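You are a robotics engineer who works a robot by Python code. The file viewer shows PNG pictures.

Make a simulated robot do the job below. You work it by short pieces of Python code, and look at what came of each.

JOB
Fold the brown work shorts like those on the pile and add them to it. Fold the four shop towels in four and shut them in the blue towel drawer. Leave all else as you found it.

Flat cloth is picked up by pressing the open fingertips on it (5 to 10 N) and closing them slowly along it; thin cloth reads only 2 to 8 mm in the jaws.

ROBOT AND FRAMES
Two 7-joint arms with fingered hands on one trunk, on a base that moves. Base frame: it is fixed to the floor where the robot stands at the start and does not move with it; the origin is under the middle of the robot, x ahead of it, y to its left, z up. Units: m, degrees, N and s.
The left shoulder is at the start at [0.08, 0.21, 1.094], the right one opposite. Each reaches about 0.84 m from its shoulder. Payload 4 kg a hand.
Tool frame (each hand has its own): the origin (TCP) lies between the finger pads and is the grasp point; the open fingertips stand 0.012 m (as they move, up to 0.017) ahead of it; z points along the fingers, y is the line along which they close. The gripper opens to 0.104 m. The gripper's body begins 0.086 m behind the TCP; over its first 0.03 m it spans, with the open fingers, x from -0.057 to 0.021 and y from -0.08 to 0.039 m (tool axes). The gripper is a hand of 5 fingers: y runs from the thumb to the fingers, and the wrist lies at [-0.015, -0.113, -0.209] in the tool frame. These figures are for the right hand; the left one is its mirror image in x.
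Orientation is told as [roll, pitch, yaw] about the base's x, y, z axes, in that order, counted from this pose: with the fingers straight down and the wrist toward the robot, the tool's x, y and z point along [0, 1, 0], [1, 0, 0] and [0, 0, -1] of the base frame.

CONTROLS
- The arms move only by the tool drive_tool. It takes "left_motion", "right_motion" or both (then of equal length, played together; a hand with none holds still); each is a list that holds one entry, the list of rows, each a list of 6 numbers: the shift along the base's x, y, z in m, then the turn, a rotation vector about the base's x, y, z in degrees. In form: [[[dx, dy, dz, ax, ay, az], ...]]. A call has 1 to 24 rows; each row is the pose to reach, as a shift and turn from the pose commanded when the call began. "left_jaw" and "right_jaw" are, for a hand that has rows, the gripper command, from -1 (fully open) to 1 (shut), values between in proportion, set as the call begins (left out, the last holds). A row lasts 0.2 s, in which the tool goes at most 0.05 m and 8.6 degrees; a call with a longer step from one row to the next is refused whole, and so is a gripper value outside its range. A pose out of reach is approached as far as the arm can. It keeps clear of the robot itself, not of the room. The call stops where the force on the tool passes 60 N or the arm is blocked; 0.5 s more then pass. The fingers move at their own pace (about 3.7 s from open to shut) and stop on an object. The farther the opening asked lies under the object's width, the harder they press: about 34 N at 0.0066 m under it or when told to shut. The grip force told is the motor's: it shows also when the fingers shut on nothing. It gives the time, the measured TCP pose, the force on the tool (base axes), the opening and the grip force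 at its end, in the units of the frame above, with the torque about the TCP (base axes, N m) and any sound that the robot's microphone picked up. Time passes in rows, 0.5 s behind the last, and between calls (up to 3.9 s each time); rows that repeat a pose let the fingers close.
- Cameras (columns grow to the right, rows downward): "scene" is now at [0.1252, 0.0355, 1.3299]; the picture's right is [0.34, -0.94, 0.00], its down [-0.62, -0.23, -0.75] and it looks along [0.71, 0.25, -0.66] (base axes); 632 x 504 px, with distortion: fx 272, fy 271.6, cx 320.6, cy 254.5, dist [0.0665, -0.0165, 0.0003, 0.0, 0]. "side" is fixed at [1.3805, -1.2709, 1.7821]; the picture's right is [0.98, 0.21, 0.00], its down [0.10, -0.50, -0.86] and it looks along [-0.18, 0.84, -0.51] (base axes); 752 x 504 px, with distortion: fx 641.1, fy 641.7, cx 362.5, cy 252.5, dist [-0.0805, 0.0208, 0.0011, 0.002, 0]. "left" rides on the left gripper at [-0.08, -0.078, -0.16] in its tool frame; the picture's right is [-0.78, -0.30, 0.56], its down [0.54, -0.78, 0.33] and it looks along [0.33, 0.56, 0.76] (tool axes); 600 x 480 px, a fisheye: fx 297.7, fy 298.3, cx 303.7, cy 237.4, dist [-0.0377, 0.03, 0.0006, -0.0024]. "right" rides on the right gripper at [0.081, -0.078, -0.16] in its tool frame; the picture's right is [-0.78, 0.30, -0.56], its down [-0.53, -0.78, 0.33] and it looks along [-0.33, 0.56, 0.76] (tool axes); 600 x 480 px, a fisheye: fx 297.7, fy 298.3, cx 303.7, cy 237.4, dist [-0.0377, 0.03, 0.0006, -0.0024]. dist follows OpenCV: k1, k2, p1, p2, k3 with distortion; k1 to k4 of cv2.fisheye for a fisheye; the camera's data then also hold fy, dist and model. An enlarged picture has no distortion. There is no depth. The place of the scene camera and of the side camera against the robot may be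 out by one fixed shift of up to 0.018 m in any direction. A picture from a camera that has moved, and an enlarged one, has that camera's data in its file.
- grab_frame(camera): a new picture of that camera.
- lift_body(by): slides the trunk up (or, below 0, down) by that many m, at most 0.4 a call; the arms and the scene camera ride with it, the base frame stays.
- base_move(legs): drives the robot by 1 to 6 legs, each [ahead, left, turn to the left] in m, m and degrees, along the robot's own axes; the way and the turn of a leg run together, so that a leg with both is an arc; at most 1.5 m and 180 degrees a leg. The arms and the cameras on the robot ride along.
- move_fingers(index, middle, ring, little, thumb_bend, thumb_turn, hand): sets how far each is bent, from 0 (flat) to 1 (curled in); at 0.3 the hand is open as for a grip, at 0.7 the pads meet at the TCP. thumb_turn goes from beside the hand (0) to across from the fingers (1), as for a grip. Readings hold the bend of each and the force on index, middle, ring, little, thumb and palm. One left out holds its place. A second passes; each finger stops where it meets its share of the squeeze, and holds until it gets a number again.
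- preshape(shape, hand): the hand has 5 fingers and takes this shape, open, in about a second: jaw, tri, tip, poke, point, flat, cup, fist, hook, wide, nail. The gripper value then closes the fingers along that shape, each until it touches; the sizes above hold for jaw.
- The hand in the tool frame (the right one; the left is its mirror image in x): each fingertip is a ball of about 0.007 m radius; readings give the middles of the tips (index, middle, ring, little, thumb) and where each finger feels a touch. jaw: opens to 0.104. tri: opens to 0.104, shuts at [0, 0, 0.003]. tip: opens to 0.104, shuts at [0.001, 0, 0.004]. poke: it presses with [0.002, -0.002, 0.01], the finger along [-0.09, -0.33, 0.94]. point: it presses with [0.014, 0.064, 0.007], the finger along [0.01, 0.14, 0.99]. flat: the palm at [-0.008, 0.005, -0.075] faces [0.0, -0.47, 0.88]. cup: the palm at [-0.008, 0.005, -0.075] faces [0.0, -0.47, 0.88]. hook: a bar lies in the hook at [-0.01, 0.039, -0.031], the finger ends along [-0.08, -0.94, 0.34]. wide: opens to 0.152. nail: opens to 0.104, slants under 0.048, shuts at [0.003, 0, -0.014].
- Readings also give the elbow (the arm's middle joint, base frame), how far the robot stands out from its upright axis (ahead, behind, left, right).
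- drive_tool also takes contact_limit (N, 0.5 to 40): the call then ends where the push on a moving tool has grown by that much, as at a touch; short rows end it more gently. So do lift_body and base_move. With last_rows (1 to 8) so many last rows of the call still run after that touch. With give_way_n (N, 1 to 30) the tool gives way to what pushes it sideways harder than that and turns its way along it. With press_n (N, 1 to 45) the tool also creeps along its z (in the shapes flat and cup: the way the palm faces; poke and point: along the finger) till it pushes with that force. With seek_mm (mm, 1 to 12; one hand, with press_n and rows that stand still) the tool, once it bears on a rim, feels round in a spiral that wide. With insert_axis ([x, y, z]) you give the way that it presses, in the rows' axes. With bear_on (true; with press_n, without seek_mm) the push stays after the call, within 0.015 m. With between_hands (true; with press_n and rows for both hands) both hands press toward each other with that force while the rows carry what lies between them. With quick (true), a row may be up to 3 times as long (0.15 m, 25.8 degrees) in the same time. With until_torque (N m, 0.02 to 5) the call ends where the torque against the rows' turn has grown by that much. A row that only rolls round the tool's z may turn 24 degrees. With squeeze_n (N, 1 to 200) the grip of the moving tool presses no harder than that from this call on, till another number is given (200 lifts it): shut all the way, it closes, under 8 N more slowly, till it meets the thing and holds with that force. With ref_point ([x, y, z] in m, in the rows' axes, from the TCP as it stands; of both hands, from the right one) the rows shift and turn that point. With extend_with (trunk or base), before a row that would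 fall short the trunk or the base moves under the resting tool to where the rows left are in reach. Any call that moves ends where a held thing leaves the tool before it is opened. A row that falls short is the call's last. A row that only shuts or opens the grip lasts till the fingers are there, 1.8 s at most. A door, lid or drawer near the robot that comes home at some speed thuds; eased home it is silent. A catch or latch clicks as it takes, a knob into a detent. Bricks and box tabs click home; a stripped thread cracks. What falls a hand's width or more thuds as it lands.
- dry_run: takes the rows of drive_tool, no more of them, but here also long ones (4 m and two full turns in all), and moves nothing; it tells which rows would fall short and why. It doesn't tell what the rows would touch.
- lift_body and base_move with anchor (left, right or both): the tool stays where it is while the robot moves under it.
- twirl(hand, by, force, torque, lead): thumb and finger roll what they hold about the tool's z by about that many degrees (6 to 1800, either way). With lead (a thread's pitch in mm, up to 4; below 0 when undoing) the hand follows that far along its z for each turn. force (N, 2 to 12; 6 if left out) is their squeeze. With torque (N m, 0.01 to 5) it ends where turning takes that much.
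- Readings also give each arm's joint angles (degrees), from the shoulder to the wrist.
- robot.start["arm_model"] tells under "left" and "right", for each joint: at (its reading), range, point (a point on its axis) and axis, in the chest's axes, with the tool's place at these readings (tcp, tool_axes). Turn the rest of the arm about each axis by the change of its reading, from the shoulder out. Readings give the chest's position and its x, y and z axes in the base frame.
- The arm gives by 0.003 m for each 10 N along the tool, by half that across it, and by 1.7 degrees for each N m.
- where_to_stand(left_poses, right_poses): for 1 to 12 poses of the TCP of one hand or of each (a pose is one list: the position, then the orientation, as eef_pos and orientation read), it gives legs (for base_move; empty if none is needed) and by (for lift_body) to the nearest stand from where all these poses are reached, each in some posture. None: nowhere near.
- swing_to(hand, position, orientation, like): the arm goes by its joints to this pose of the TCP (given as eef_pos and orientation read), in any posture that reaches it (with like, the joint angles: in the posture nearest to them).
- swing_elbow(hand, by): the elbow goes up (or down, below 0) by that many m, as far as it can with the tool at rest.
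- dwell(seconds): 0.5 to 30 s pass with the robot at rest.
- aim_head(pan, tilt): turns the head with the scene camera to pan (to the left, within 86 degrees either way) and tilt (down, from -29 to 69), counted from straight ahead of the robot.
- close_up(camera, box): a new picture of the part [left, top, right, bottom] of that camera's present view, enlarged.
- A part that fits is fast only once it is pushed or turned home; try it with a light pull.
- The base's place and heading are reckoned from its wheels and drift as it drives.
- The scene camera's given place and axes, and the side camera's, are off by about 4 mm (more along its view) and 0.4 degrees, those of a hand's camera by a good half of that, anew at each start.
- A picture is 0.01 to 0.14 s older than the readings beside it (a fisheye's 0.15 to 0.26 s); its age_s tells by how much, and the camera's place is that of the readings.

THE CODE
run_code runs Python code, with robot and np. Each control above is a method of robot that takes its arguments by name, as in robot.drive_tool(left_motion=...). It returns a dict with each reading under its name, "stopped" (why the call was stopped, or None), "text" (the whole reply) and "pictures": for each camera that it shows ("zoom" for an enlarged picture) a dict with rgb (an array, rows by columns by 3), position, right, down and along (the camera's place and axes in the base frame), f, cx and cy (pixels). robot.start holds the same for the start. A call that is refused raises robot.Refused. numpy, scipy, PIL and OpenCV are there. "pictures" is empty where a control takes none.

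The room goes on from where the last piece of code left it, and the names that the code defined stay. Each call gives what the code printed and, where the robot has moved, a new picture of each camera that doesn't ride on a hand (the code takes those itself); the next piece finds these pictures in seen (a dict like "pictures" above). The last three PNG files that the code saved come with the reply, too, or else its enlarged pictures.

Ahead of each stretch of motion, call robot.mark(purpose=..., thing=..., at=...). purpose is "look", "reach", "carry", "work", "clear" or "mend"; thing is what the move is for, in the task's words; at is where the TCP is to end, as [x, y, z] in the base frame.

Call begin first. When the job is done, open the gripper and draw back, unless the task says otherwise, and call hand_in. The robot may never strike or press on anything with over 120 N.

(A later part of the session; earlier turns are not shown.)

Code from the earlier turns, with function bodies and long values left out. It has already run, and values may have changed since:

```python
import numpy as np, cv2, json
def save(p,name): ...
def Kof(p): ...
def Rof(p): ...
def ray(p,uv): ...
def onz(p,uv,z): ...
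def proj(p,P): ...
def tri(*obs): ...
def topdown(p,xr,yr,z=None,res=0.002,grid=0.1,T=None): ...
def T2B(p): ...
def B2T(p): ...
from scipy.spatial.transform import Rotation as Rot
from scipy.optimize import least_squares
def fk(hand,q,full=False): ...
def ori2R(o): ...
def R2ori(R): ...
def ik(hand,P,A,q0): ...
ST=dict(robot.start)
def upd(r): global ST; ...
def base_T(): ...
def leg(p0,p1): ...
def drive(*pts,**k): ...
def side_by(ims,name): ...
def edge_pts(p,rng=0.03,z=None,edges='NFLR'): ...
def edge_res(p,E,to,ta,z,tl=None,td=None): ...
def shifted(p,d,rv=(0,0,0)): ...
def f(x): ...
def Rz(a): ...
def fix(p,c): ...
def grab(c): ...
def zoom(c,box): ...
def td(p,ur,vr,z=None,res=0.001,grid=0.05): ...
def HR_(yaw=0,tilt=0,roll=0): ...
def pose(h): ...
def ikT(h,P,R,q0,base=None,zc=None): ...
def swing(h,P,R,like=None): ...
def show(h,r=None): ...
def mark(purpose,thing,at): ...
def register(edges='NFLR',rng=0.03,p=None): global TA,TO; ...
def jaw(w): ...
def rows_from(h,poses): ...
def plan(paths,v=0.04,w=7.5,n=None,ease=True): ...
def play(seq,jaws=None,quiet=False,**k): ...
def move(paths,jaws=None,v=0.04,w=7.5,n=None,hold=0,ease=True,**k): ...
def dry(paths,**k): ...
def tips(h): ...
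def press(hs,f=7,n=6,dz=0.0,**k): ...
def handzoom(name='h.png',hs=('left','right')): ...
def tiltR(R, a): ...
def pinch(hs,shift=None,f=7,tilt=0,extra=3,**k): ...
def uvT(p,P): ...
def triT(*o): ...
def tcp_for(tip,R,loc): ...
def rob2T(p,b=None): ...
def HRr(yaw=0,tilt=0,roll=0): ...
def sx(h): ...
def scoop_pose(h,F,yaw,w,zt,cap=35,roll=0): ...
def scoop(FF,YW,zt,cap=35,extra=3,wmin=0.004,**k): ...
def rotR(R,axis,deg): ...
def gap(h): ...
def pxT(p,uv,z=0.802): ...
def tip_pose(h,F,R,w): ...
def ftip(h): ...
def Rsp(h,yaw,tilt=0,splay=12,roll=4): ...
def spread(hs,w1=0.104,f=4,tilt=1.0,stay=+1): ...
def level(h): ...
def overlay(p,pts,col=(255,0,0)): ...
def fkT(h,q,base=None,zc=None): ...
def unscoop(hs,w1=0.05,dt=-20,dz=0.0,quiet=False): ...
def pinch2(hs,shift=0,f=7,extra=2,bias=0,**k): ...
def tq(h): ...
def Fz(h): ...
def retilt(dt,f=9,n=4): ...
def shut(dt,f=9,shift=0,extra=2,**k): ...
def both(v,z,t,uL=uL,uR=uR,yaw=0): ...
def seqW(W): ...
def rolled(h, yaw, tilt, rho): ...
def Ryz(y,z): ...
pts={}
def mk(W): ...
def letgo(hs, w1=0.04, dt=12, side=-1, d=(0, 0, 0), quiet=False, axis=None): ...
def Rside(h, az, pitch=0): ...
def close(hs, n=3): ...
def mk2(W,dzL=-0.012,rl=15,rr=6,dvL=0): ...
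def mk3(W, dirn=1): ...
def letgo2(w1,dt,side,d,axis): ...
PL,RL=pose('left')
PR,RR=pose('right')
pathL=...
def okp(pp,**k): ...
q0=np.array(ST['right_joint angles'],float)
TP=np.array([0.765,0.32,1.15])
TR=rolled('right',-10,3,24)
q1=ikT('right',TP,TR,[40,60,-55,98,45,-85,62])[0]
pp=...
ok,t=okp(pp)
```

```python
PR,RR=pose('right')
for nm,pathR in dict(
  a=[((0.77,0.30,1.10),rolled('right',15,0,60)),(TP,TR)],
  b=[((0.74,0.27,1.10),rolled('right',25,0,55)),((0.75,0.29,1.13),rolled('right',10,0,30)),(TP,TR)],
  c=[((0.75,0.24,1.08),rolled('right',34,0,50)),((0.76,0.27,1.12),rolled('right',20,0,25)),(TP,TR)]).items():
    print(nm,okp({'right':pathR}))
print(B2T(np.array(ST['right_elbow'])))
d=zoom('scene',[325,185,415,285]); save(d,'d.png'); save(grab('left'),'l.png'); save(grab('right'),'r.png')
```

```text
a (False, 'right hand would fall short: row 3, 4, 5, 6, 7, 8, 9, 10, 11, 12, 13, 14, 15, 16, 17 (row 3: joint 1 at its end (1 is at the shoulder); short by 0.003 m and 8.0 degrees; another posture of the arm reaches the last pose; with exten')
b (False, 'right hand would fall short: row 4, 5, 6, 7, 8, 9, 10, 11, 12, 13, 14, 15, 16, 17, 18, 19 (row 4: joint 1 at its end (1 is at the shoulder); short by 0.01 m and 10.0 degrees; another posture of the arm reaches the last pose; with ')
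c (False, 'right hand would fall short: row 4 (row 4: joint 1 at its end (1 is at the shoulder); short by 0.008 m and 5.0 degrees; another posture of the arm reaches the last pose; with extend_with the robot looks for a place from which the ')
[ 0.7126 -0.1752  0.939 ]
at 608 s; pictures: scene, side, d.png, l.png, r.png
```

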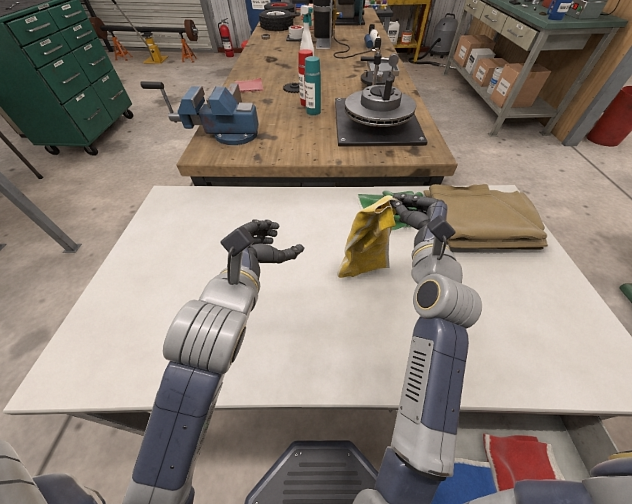

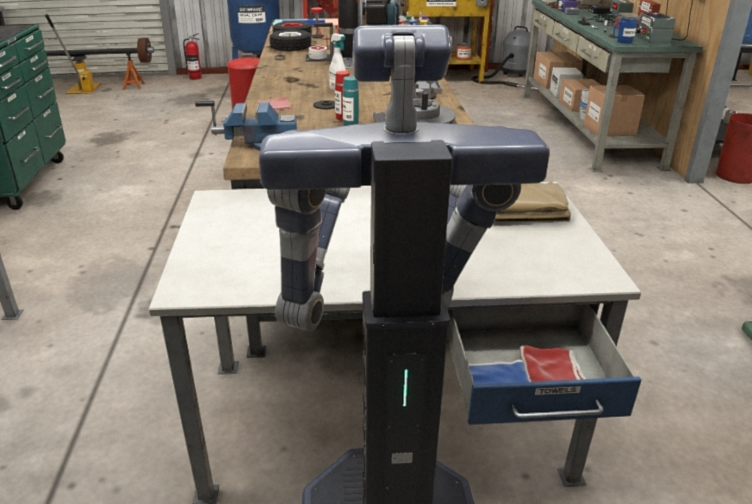

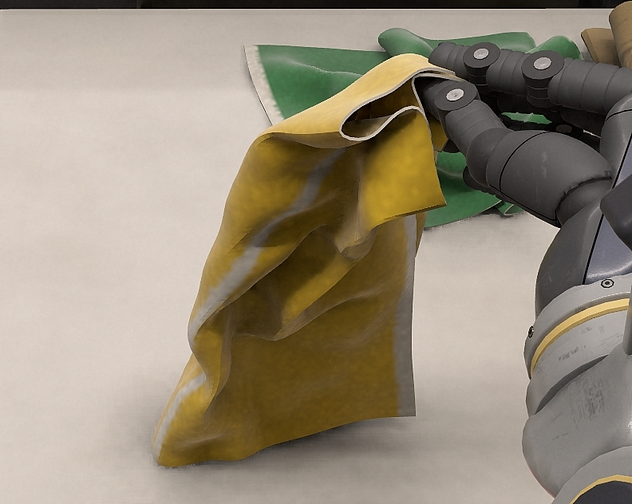

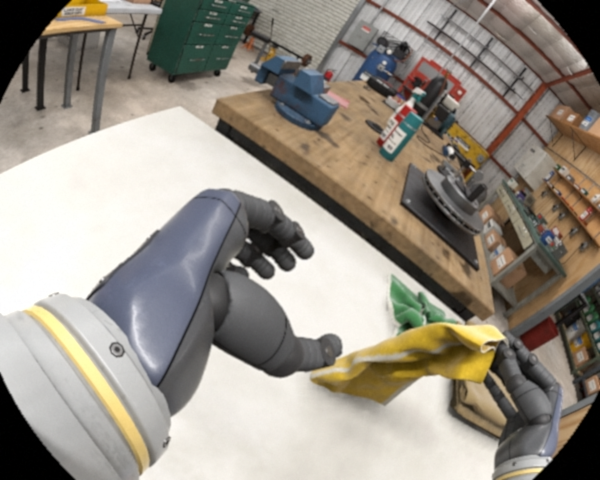

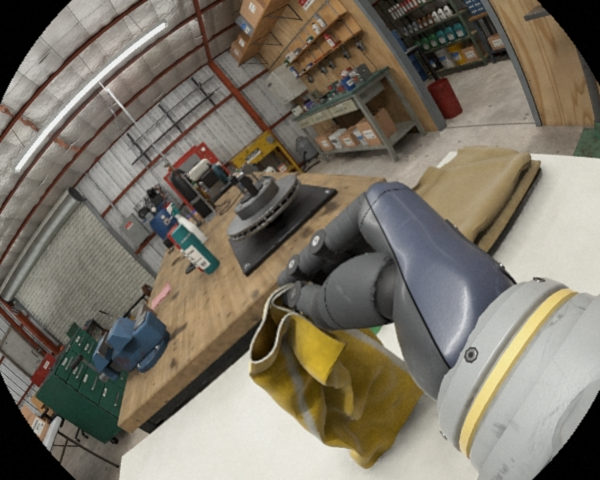

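```python
q0=np.array(ST['right_joint angles'],float);res=[]
for roll in (79,65,50,35):
  for yaw in (34,20,5):
    for z in (1.03,1.07,1.11):
      for seed in ([70,25,-70,112,30,-50,45],[55,40,-60,105,40,-60,45],[85,18,-80,115,20,-45,45]):
        Pt=np.array([0.775,0.315,z]);Rt=rolled('right',yaw,0,roll)
        q,e,ea,el=ikT('right',Pt,Rt,seed)
        if e>0.002 or q[1]<10 or abs(q[0])>95: continue
        tr=np.array([fkT('right',q0+(q-q0)*a_)[0] for a_ in np.linspace(0,1,9)])
        dip=min(PR[2],z)-tr[:,2].min();dev=np.linalg.norm(tr-np.linspace(PR,Pt,9),axis=1).max()
        res.append((round(dev,3),round(dip,3),roll,yaw,z,q.tolist(),el.tolist()))
res.sort();[print(x) for x in res[:12]];print([x for x in res if x[2]<=50][:5])
```

```text
(np.float64(0.126), np.float64(0.103), 35, 5, 1.03, [50.0, 58.0, -59.0, 93.0, 69.0, -70.0, 33.0], [1.04, -0.02, 1.05])
(np.float64(0.13), np.float64(0.107), 35, 5, 1.03, [49.0, 56.0, -57.0, 93.0, 67.0, -72.0, 32.0], [1.03, -0.01, 1.04])
(np.float64(0.132), np.float64(0.11), 35, 5, 1.03, [47.0, 55.0, -54.0, 93.0, 65.0, -74.0, 31.0], [1.03, -0.01, 1.03])
(np.float64(0.132), np.float64(0.11), 50, 5, 1.03, [52.0, 51.0, -56.0, 88.0, 79.0, -66.0, 26.0], [1.03, -0.04, 1.01])
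(np.float64(0.136), np.float64(0.113), 50, 5, 1.03, [51.0, 49.0, -53.0, 88.0, 77.0, -68.0, 26.0], [1.02, -0.04, 1.01])
(np.float64(0.139), np.float64(0.117), 50, 5, 1.03, [49.0, 47.0, -49.0, 88.0, 75.0, -70.0, 25.0], [1.01, -0.04, 1.0])
(np.float64(0.141), np.float64(0.118), 65, 5, 1.03, [53.0, 44.0, -52.0, 83.0, 90.0, -65.0, 19.0], [1.01, -0.06, 0.99])
(np.float64(0.141), np.float64(0.138), 35, 5, 1.07, [48.0, 63.0, -56.0, 93.0, 72.0, -74.0, 36.0], [1.05, -0.0, 1.07])
(np.float64(0.142), np.float64(0.141), 50, 5, 1.07, [51.0, 56.0, -53.0, 89.0, 81.0, -69.0, 31.0], [1.04, -0.02, 1.03])
(np.float64(0.143), np.float64(0.12), 65, 5, 1.03, [51.0, 42.0, -48.0, 83.0, 88.0, -66.0, 19.0], [1.0, -0.05, 0.98])
(np.float64(0.143), np.float64(0.141), 65, 5, 1.07, [52.0, 48.0, -50.0, 86.0, 91.0, -66.0, 26.0], [1.02, -0.04, 1.0])
(np.float64(0.146), np.float64(0.144), 35, 5, 1.07, [47.0, 62.0, -53.0, 92.0, 70.0, -76.0, 36.0], [1.04, 0.0, 1.06])
[(np.float64(0.126), np.float64(0.103), 35, 5, 1.03, [50.0, 58.0, -59.0, 93.0, 69.0, -70.0, 33.0], [1.04, -0.02, 1.05]), (np.float64(0.13), np.float64(0.107), 35, 5, 1.03, [49.0, 56.0, -57.0, 93.0, 67.0, -72.0, 32.0], [1.03, -0.01, 1.04]), (np.float64(0.132), np.float64(0.11), 35, 5, 1.03, [47.0, 55.0, -54.0, 93.0, 65.0, -74.0, 31.0], [1.03, -0.01, 1.03]), (np.float64(0.132), np.float64(0.11), 50, 5, 1.03, [52.0, 51.0, -56.0, 88.0, 79.0, -66.0, 26.0], [1.03, -0.04, 1.01]), (np.float64(0.136), np.float64(0.113), 50, 5, 1.03, [51.0, 49.0, -53.0, 88.0, 77.0, -68.0, 26.0], [1.02, -0.04, 1.01])]
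at 608 s; pictures: none, as the robot has not moved
```

```python
def ikfix(h,P,R,q0,fix):
    fr=[i for i in range(7) if i not in fix]
    def full(x):
        q=np.array(q0,float);q[fr]=x
        for i,v_ in fix.items(): q[i]=v_
        return q
    def f(x):
        p_,a_,_=fkT(h,full(x));return np.r_[(p_-P)*10,Rot.from_matrix(a_@R.T).as_rotvec()]
    s=least_squares(f,np.array(q0,float)[fr]);return full(s.x),np.abs(s.fun).max()
for q2 in (8,15,25):
  for Pt,Rt in [(PR,RR),(PR+[0,0,0.02],rolled('right',25,0,70))]:
    q,e=ikfix('right',Pt,Rt,q0,{1:q2})
    tr=np.array([fkT('right',q0+(q-q0)*a_)[0] for a_ in np.linspace(0,1,9)])
    print(q2,np.round(q),round(e,4),'dip',round(PR[2]-tr[:,2].min(),3),'dev',np.linalg.norm(tr-np.linspace(PR,Pt,9),axis=1).max().round(3))
```

```text
8 [ 61.   8. -73. 117. -25. -38. 105.] 0.0 dip 0.035 dev 0.037
8 [ 19.   8.   0. 105.  79. -55.  13.] 0.7097 dip 0.107 dev 0.123
15 [ 67.  15. -85. 117. -28. -41. 115.] 0.0 dip 0.033 dev 0.035
15 [ 21.  15.  -0.  99.  80. -64.  13.] 0.5942 dip 0.127 dev 0.142
25 [ 68.  25. -92. 117. -31. -46. 127.] 0.0 dip 0.037 dev 0.04
25 [ 22.  25.  -0.  91.  81. -76.  14.] 0.4294 dip 0.158 dev 0.172
at 608 s; pictures: none, as the robot has not moved
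```

```python
mark('carry','yellow shop towel',TP)
try:
    swing('right',PR+[0,0,0.015],RR,like=[66,18,-86,117,-28,-43,116])
    pp={'right':[((0.772,0.315,1.12),rolled('right',12,0,50)),(TP,rolled('right',-5,0,15))]}
    ok,t=okp(pp);print(t)
    if ok: move(pp,v=0.03,w=7)
except robot.Refused as e: print(e)
print(gap('right'))
d=zoom('scene',[310,130,430,280]); save(d,'d.png'); save(grab('left'),'l.png'); save(grab('right'),'r.png')
```

```text
it found no way there; nothing moved
(0.008, 0.0069)
at 608 s; pictures: scene, side, d.png, l.png, r.png
```

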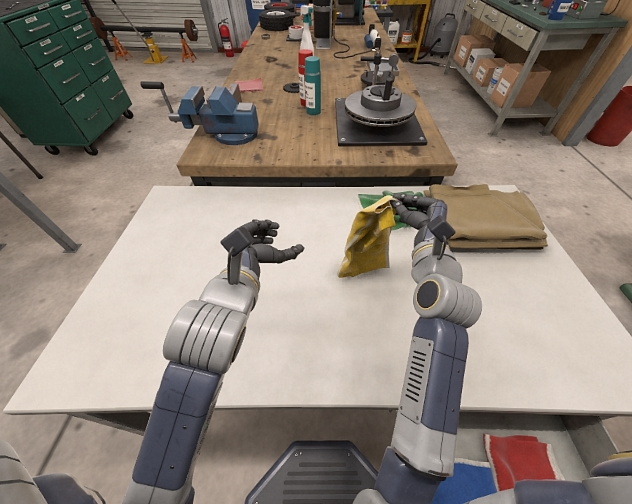

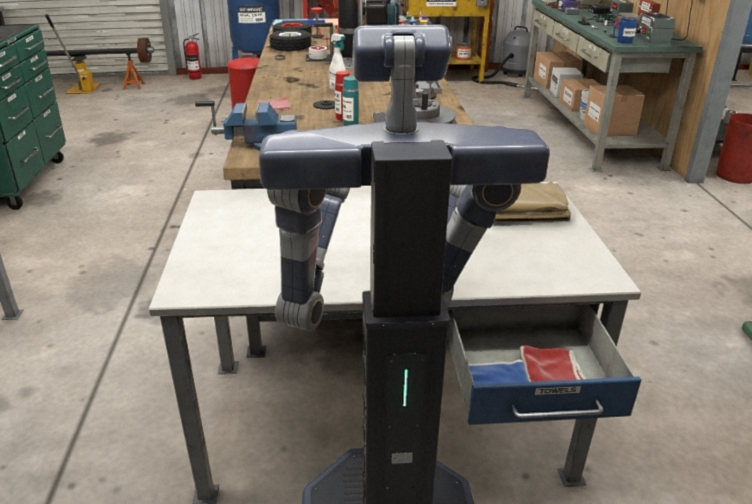

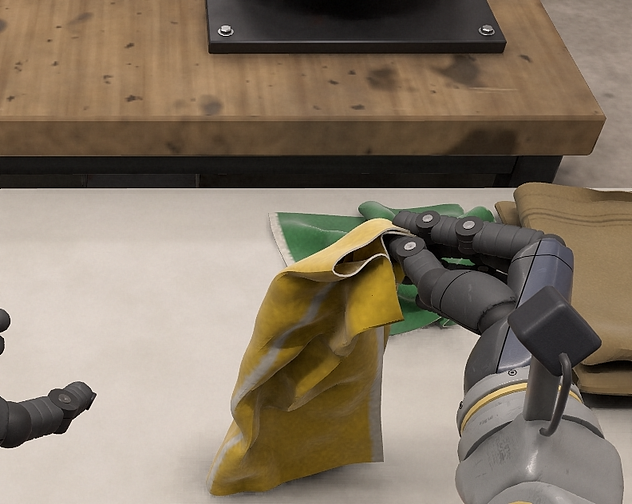

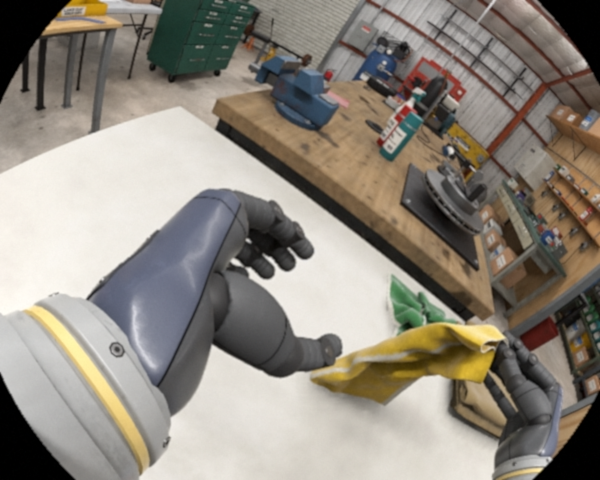

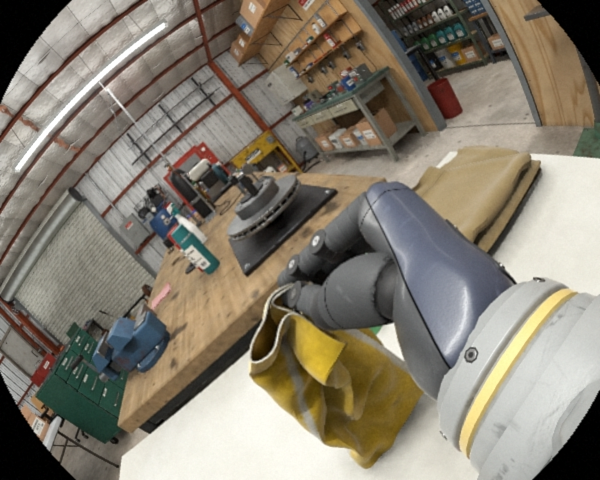

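```python
TR=rolled('right',-5,0,15)
cands={}
for dv in (-0.07,-0.10):
  for du in (-0.03,-0.06):
    for dz in (0.0,-0.03):
      for yw in (34,44):
        pathR=[(PR+[du,dv,dz],rolled('right',yw,0,52)),((0.76,0.27,1.11),rolled('right',20,0,25)),(TP,TR)]
        ok,t=okp({'right':pathR});cands[(dv,du,dz,yw)]=pathR;print(dv,du,dz,yw,ok,t[:90] if not ok else '')
```

```text
-0.07 -0.03 0.0 34 True 
-0.07 -0.03 0.0 44 True 
-0.07 -0.03 -0.03 34 True 
-0.07 -0.03 -0.03 44 True 
-0.07 -0.06 0.0 34 False right hand would fall short: row 4, 5, 6, 7, 8, 9, 10, 11, 12, 13, 14, 15, 16, 17, 18, 19,
-0.07 -0.06 0.0 44 False right hand would fall short: row 4, 5, 6, 7, 8, 9, 10, 11, 12, 13, 14, 15, 16, 17, 18, 19,
-0.07 -0.06 -0.03 34 True 
-0.07 -0.06 -0.03 44 True 
-0.1 -0.03 0.0 34 True 
-0.1 -0.03 0.0 44 True 
-0.1 -0.03 -0.03 34 True 
-0.1 -0.03 -0.03 44 True 
-0.1 -0.06 0.0 34 True 
-0.1 -0.06 0.0 44 True 
-0.1 -0.06 -0.03 34 True 
-0.1 -0.06 -0.03 44 True
at 608 s; pictures: scene, side
```

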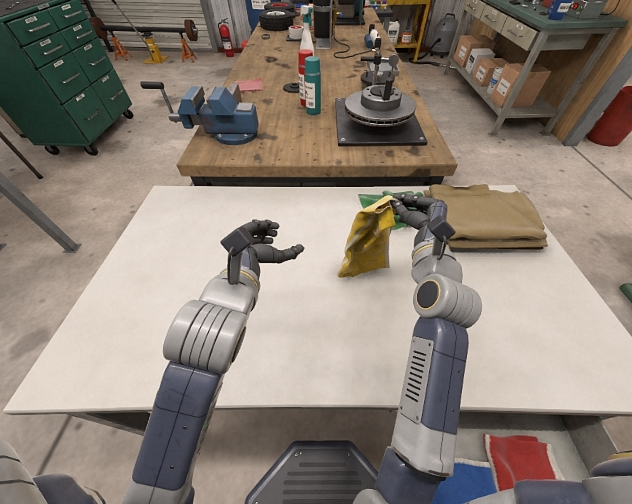

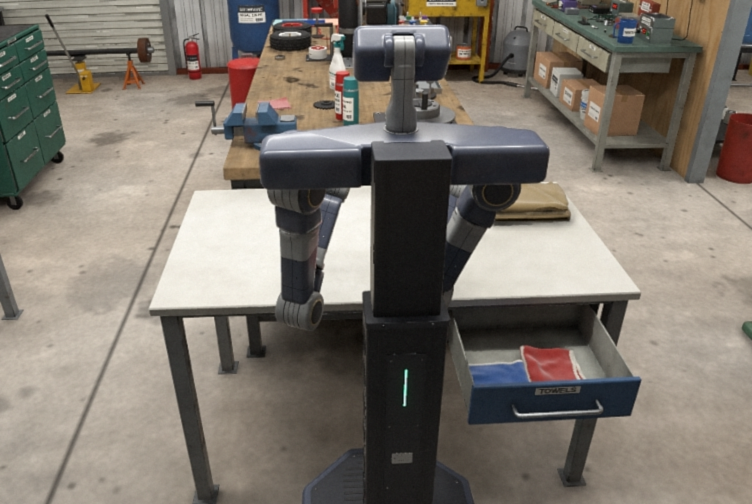

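```python
mark('carry','yellow shop towel',TP)
move({'right':cands[(-0.1,-0.03,-0.03,34)]},v=0.03,w=6.5)
print(gap('right'),B2T(np.array(ST['right_elbow'])))
d=zoom('scene',[310,130,430,280]); save(d,'d.png'); save(grab('left'),'l.png'); save(grab('right'),'r.png')
```

```text
right t 613.4 P [0.765  0.3206 1.1497] F [-0.8 -1.   1.1] w 0.0 gf 34.3 ff [0.0, 0.1, 0.1, 0.0, 0.0, 0.1] q [38, 87, -57, 92, 64, -90, 56] stop None
(0.007, 0.0064) [1.0352 0.0633 1.184 ]
at 616 s; pictures: scene, side, d.png, l.png, r.png
```

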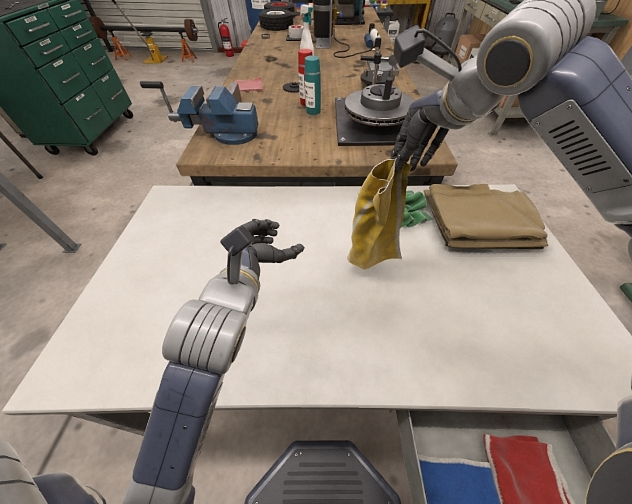

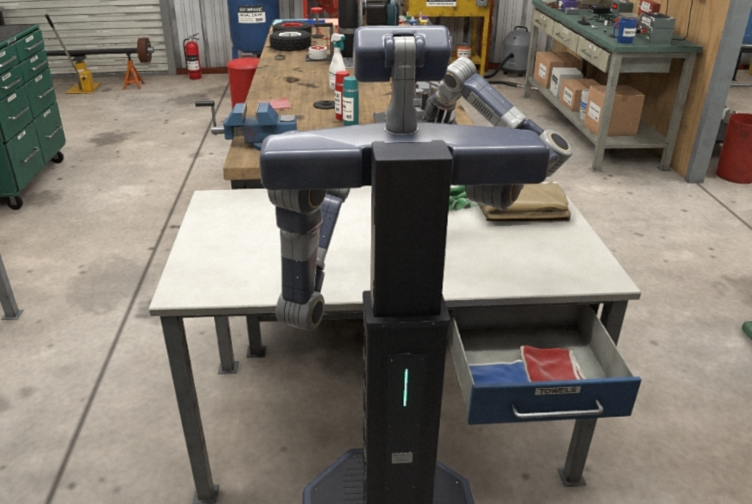

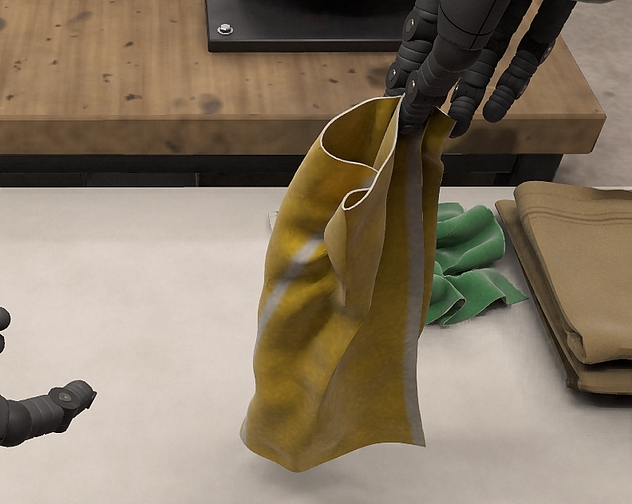

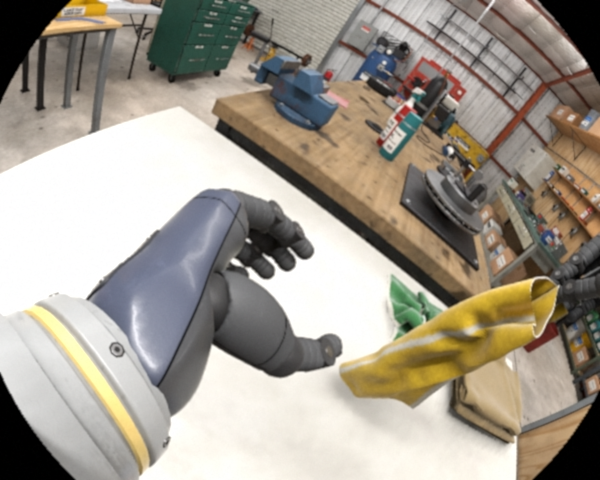

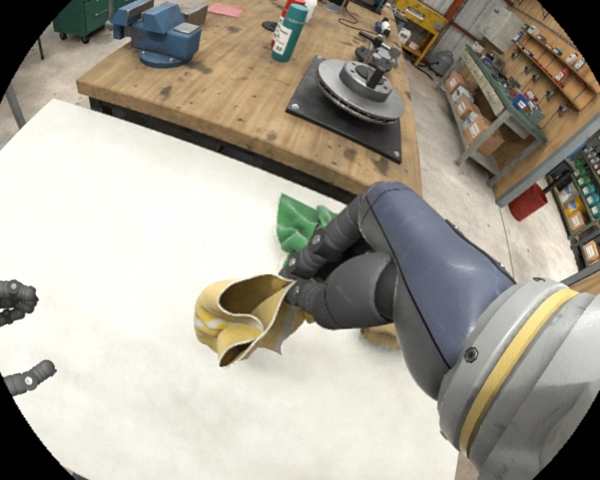

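```python
a=zoom('right',[185,255,315,385]); d=zoom('scene',[362,145,412,200]); b=zoom('left',[470,255,590,375])
save(d,'d.png');save(a,'a.png');save(b,'b.png')
```

```text
at 617 s; pictures: d.png, a.png, b.png
```

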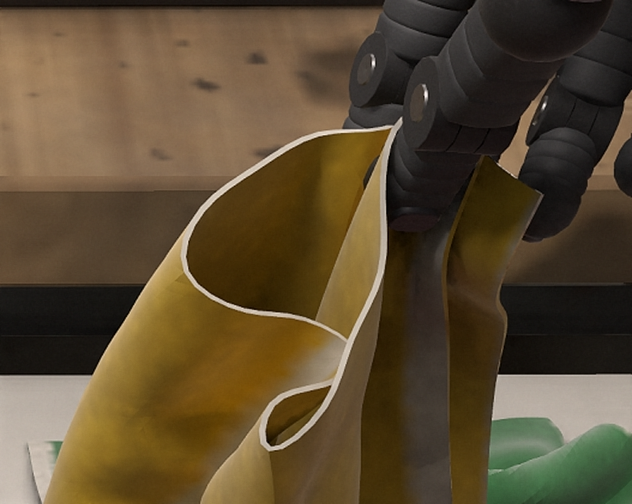

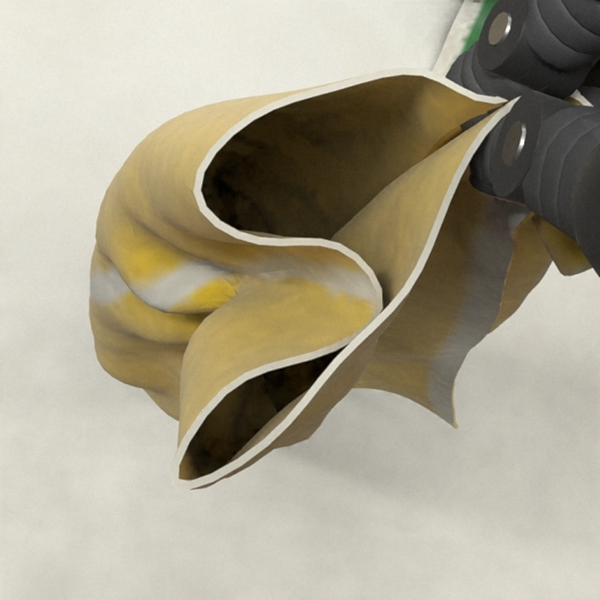

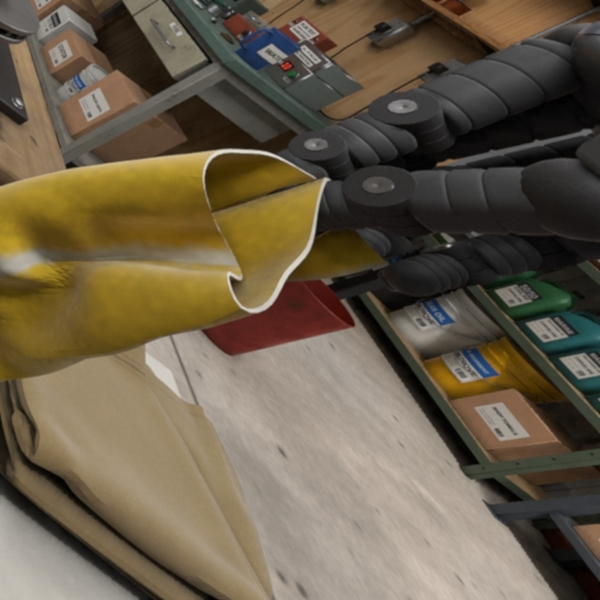

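```python
for nm,o in dict(end=[(d,(184,255)),(a,(200,185)),(b,(207,165))],far=[(d,(312,135)),(a,(400,72))],wall=[(d,(270,313)),(a,(275,241))],small=[(d,(270,448)),(a,(185,486)),(b,(252,312))],
   top=[(d,(398,123)),(a,(512,100)),(b,(327,180))],valley=[(d,(348,352)),(a,(380,300))]).items():
    x,e=triT(*o);pts[nm]=x;print(nm,np.round(x,4),e)
print(np.round(tips('right'),3))
d1=zoom('scene',[335,225,415,280]);b1=zoom('left',[330,330,450,420]);side_by([d1,b1],'a.png')
for t in (0,12,25):
  for z in (1.12,1.07):
    print(t,z,ikT('left',(0.705,0.31,z),HR_(-90,t),[30,70,-50,90,70,-90,-30])[:3])
```

```text
end [0.7185 0.2994 1.1455] [0.0021 0.0006 0.0017]
far [0.742  0.3201 1.1611] [0.0016 0.0016]
wall [0.7341 0.2959 1.1376] [0.0019 0.0019]
small [0.7331 0.2593 1.1307] [0.0023 0.0015 0.0036]
top [0.7606 0.3217 1.1603] [0.0018 0.0021 0.0032]
valley [0.7526 0.2949 1.1289] [0.0001 0.0001]
[[0.757 0.326 1.147]
 [0.775 0.324 1.142]
 [0.791 0.319 1.142]
 [0.81  0.319 1.15 ]
 [0.766 0.319 1.148]]
0 1.12 (array([ -2.,  86., -45.,  47.,  82., -93., -44.]), np.float64(0.0), np.float64(0.0))
0 1.07 (array([ -1.,  80., -47.,  51.,  80., -89., -45.]), np.float64(0.0), np.float64(0.0))
12 1.12 (array([  3.,  79., -41.,  54.,  86., -87., -46.]), np.float64(0.0), np.float64(0.0))
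12 1.07 (array([  4.,  73., -43.,  56.,  85., -84., -48.]), np.float64(0.0), np.float64(0.0))
25 1.12 (array([  6.,  71., -36.,  59.,  91., -82., -50.]), np.float64(0.0), np.float64(0.0))
25 1.07 (array([  7.,  66., -38.,  60.,  91., -79., -55.]), np.float64(0.0), np.float64(0.0))
at 617 s; pictures: a.png
```

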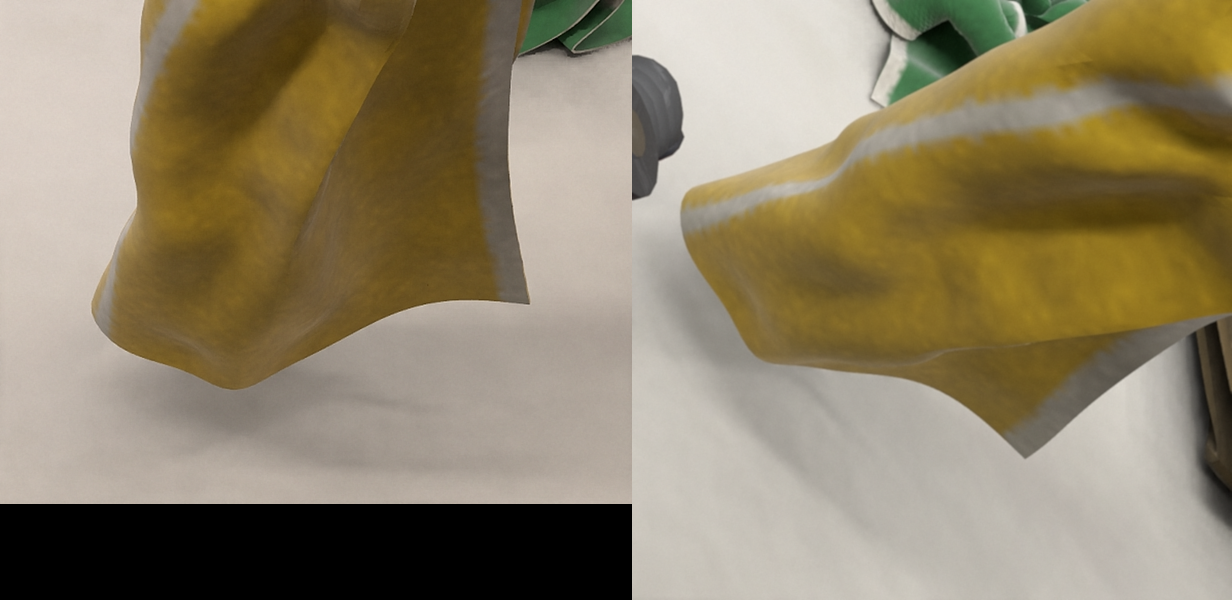

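```python
mark('reach','yellow shop towel',(0.70,0.30,1.17))
r=upd(robot.preshape(shape='tip',hand='left'))
print(np.round(np.array(ST['left_fingertips']),4),ST['left_bend'],ST['left_gripper_width'])
save(grab('left'),'l.png'); save(zoom('scene',[200,190,330,300]),'d.png')
```

```text
[[-0.0003  0.0566  0.003 ]
 [ 0.0091 -0.0036 -0.0429]
 [ 0.0256 -0.0073 -0.0528]
 [ 0.037  -0.0088 -0.0568]
 [ 0.     -0.0591  0.0015]] [0.31, 0.91, 0.94, 0.93, 0.33, 0.98] 0.0972
at 620 s; pictures: scene, side, l.png, d.png
```

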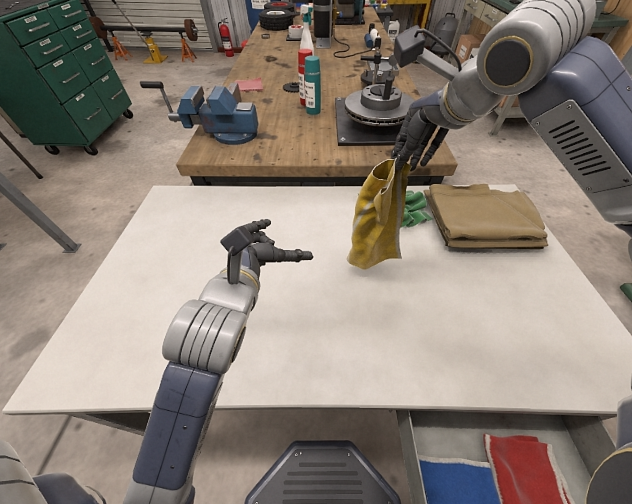

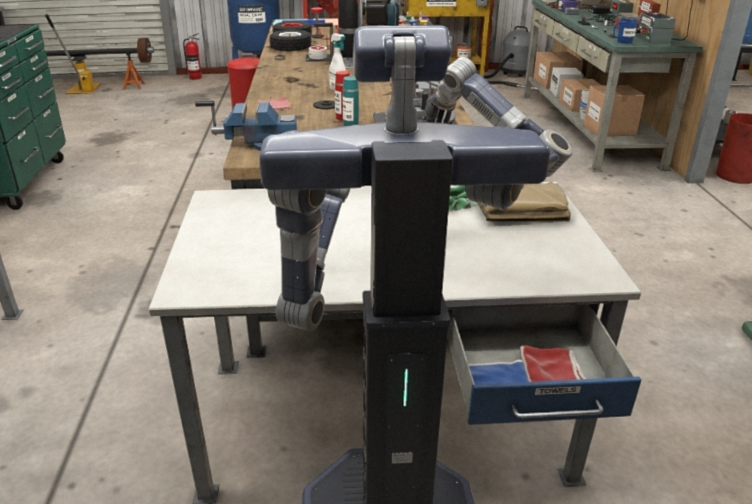

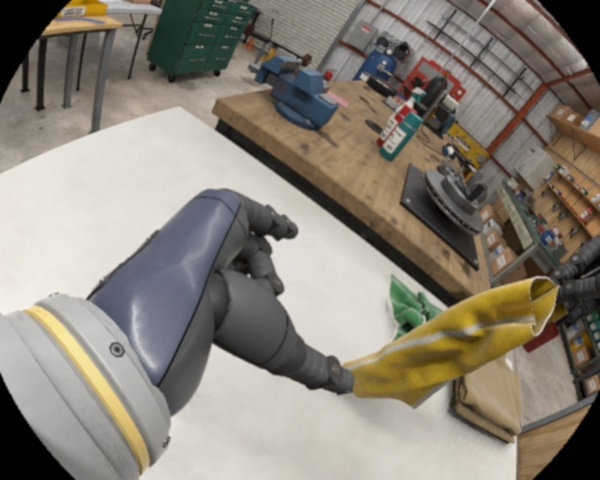

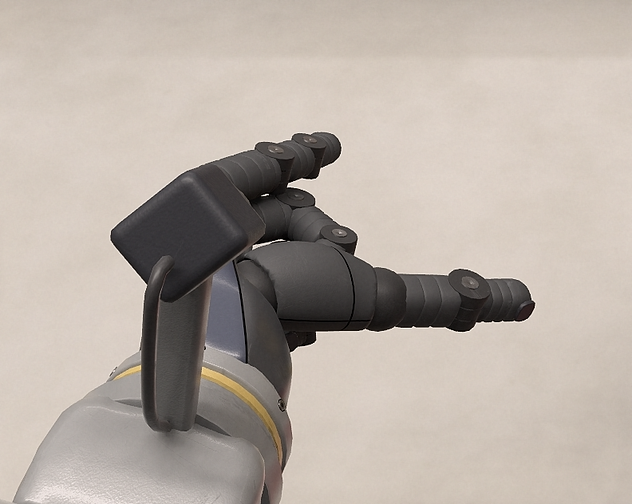

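```python
def idx_pose(F,R,w): return np.array(F)-R@np.array([0,w/2+0.008,0.003]),R
RI=HR_(-62,8);wI=0.07
Fpre=np.array([0.730,0.305,1.182])
pp={'left':[((0.58,0.24,1.12),rolled('left',-30,5,35)),((0.65,0.265,1.185),rolled('left',-55,8,8)),idx_pose(Fpre,RI,wI)]}
ok,t=okp(pp);print(t)
if ok:
    move(pp,{'left':wI},v=0.03,w=7)
print(np.round(tips('left'),4))
a=zoom('right',[150,220,320,390]); d=zoom('scene',[345,125,420,200]); b=zoom('left',[230,160,400,330])
save(d,'d.png');save(a,'a.png');save(b,'b.png')
```

```text
every row is in reach
left t 627.1 P [0.6916 0.2846 1.1787] F [-1.1 -0.4  0.4] w 0.071 gf 0.0 ff [0.0, 0.1, 0.0, 0.0, 0.1, 0.1] q [-3, 76, -26, 77, 55, -98, -8] stop None
[[0.7288 0.3047 1.181 ]
 [0.6783 0.2879 1.2252]
 [0.6669 0.2996 1.2314]
 [0.6593 0.3093 1.2389]
 [0.6546 0.2653 1.1698]]
at 627 s; pictures: scene, side, d.png, a.png, b.png
```

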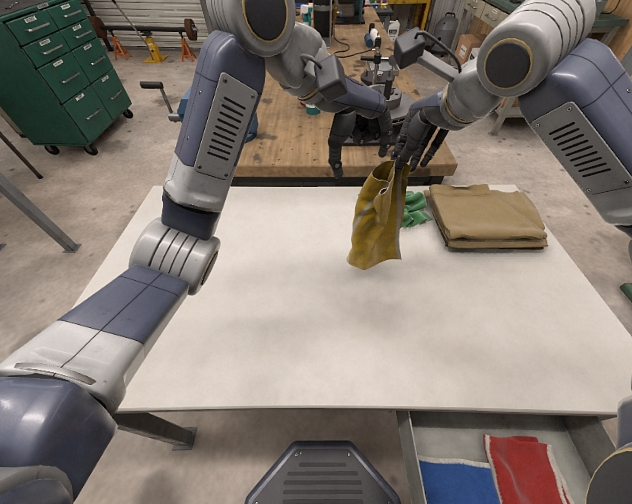

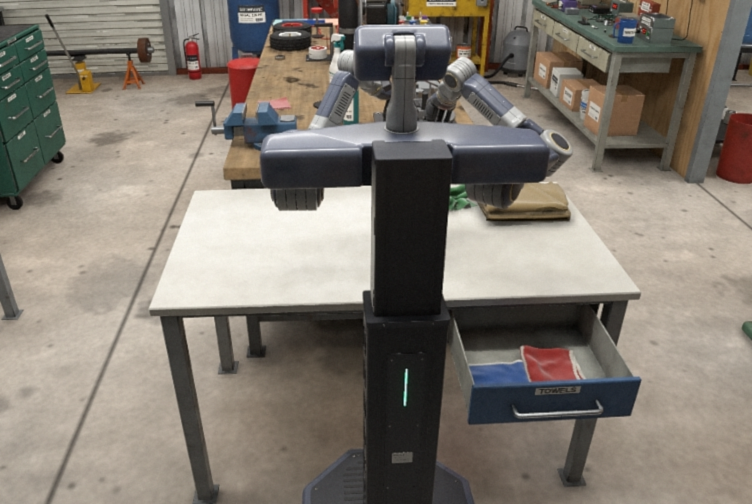

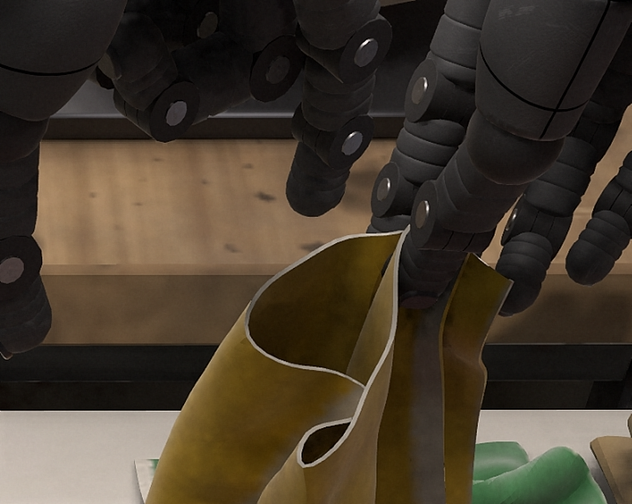

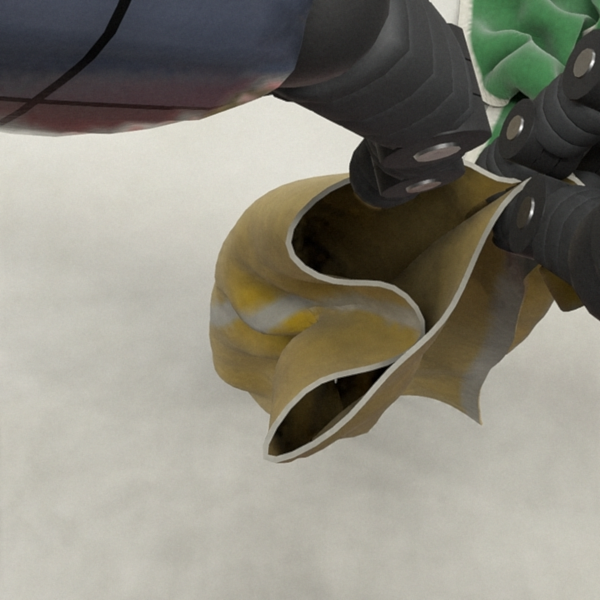

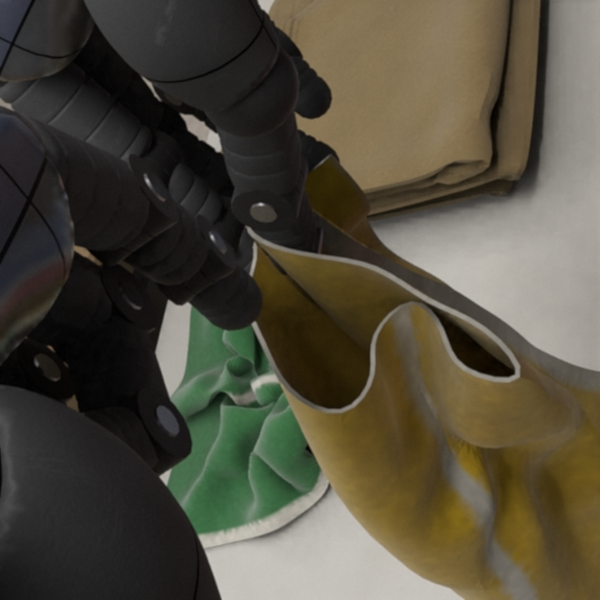

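```python
pp={'left':[idx_pose((0.734,0.307,1.147),RI,wI),idx_pose((0.729,0.305,1.119),RI,wI)]}
ok,t=okp(pp);print(t)
if ok:
    mark('work','yellow shop towel',(0.65,0.26,1.11))
    r=move(pp,v=0.015)
    b0=zoom('left',[230,160,400,330])
    R2=HR_(-62,0)
    pp={'left':[idx_pose((0.705,0.292,1.113),HR_(-62,4),0.06),idx_pose((0.684,0.280,1.112),R2,0.05)]}
    r=move(pp,{'left':0.05},v=0.01)
print(np.round(tips('left'),4))
a=zoom('right',[110,220,320,430]); d=zoom('scene',[325,125,420,220]); b=zoom('left',[220,150,420,350])
save(d,'d.png');save(a,'a.png');side_by([b0,b],'b.png')
```

```text
every row is in reach
left t 628.7 P [0.6909 0.285  1.1162] F [-0.5 -1.  -0.7] w 0.071 gf 0.1 ff [0.0, 0.1, 0.2, 0.0, 0.0, 0.1] q [-1, 67, -29, 82, 52, -94, -11] stop None
left t 630.1 P [0.6549 0.2643 1.1148] F [-0.3  0.8 -0.7] w 0.0486 gf 0.2 ff [0.0, 0.0, 0.0, 0.0, 0.0, 0.1] q [1, 68, -29, 84, 54, -103, -10] stop None
[[0.6837 0.2805 1.1108]
 [0.6473 0.2707 1.1623]
 [0.6367 0.2829 1.169 ]
 [0.6301 0.2926 1.1764]
 [0.6253 0.2494 1.111 ]]
at 632 s; pictures: scene, side, d.png, a.png, b.png
```

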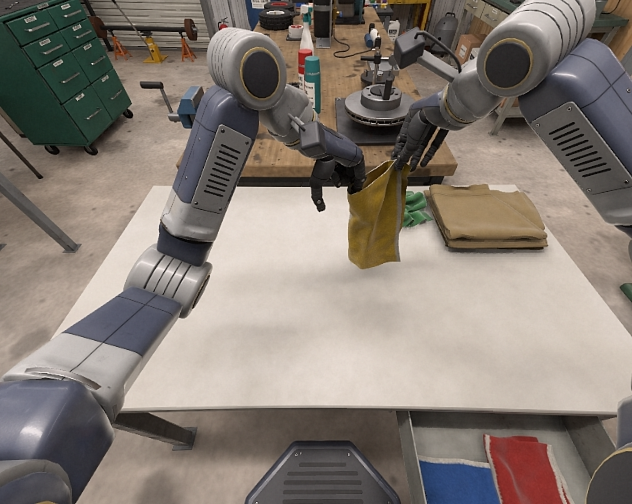

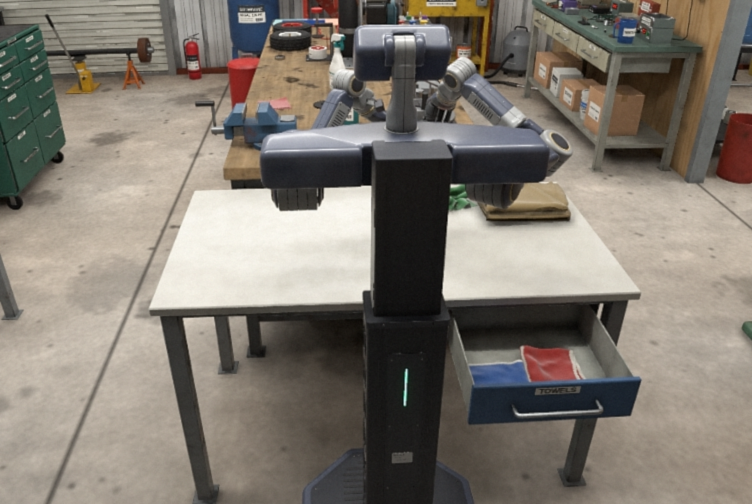

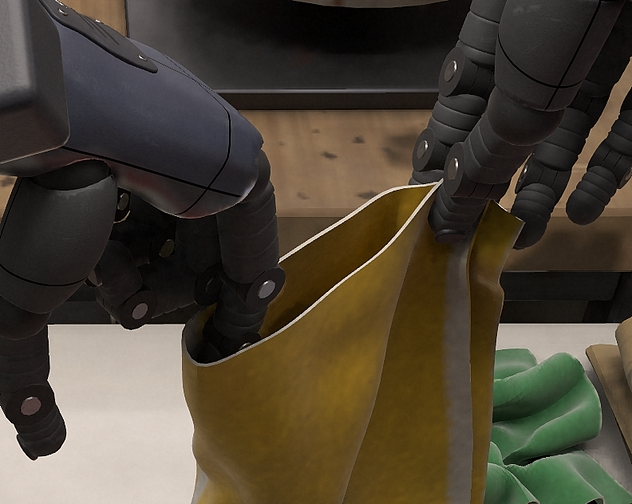

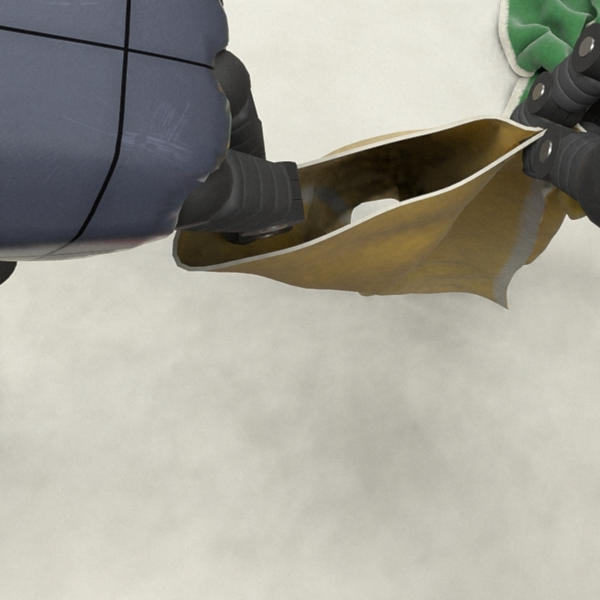

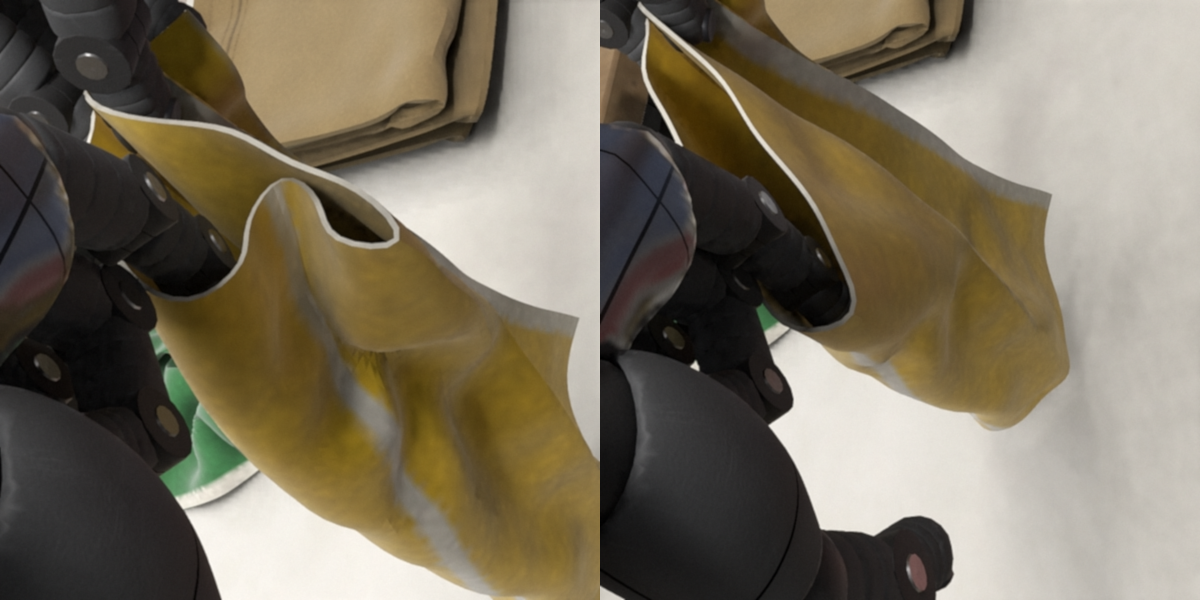

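```python
F0_=tips('left')[0];F1_=np.array([0.678,0.279,1.110]);R2=HR_(-66,0)
n=9;L=[]
for i in range(n+2):
    w=max(0,0.0486-0.0056*(i+0.3));a_=min(1,(i+1)/5)
    L.append(idx_pose(F0_+(F1_-F0_)*a_,HR_(-62-4*a_,0),w))
play({'left':L},{'left':0})
print(gap('left'),np.round(tips('left'),4),ST['left_gripper_force'])
a=zoom('right',[110,220,320,430]); d=zoom('scene',[310,130,430,280]); b=zoom('left',[220,150,440,370])
save(d,'d.png');save(a,'a.png');save(b,'b.png')
```

```text
left t 634.9 P [0.6705 0.2754 1.1132] F [-0.6 -0.1 -0.2] w 0.0 gf 34.1 ff [0.0, 0.0, 0.0, 0.0, 0.0, 0.0] q [-1, 70, -30, 78, 55, -102, -14] stop None
(0.0109, 0.001) [[0.6778 0.2757 1.1089]
 [0.6639 0.2833 1.1628]
 [0.6537 0.2953 1.1711]
 [0.6489 0.3046 1.1778]
 [0.6658 0.2758 1.1102]] 34.1
at 636 s; pictures: scene, side, d.png, a.png, b.png
```

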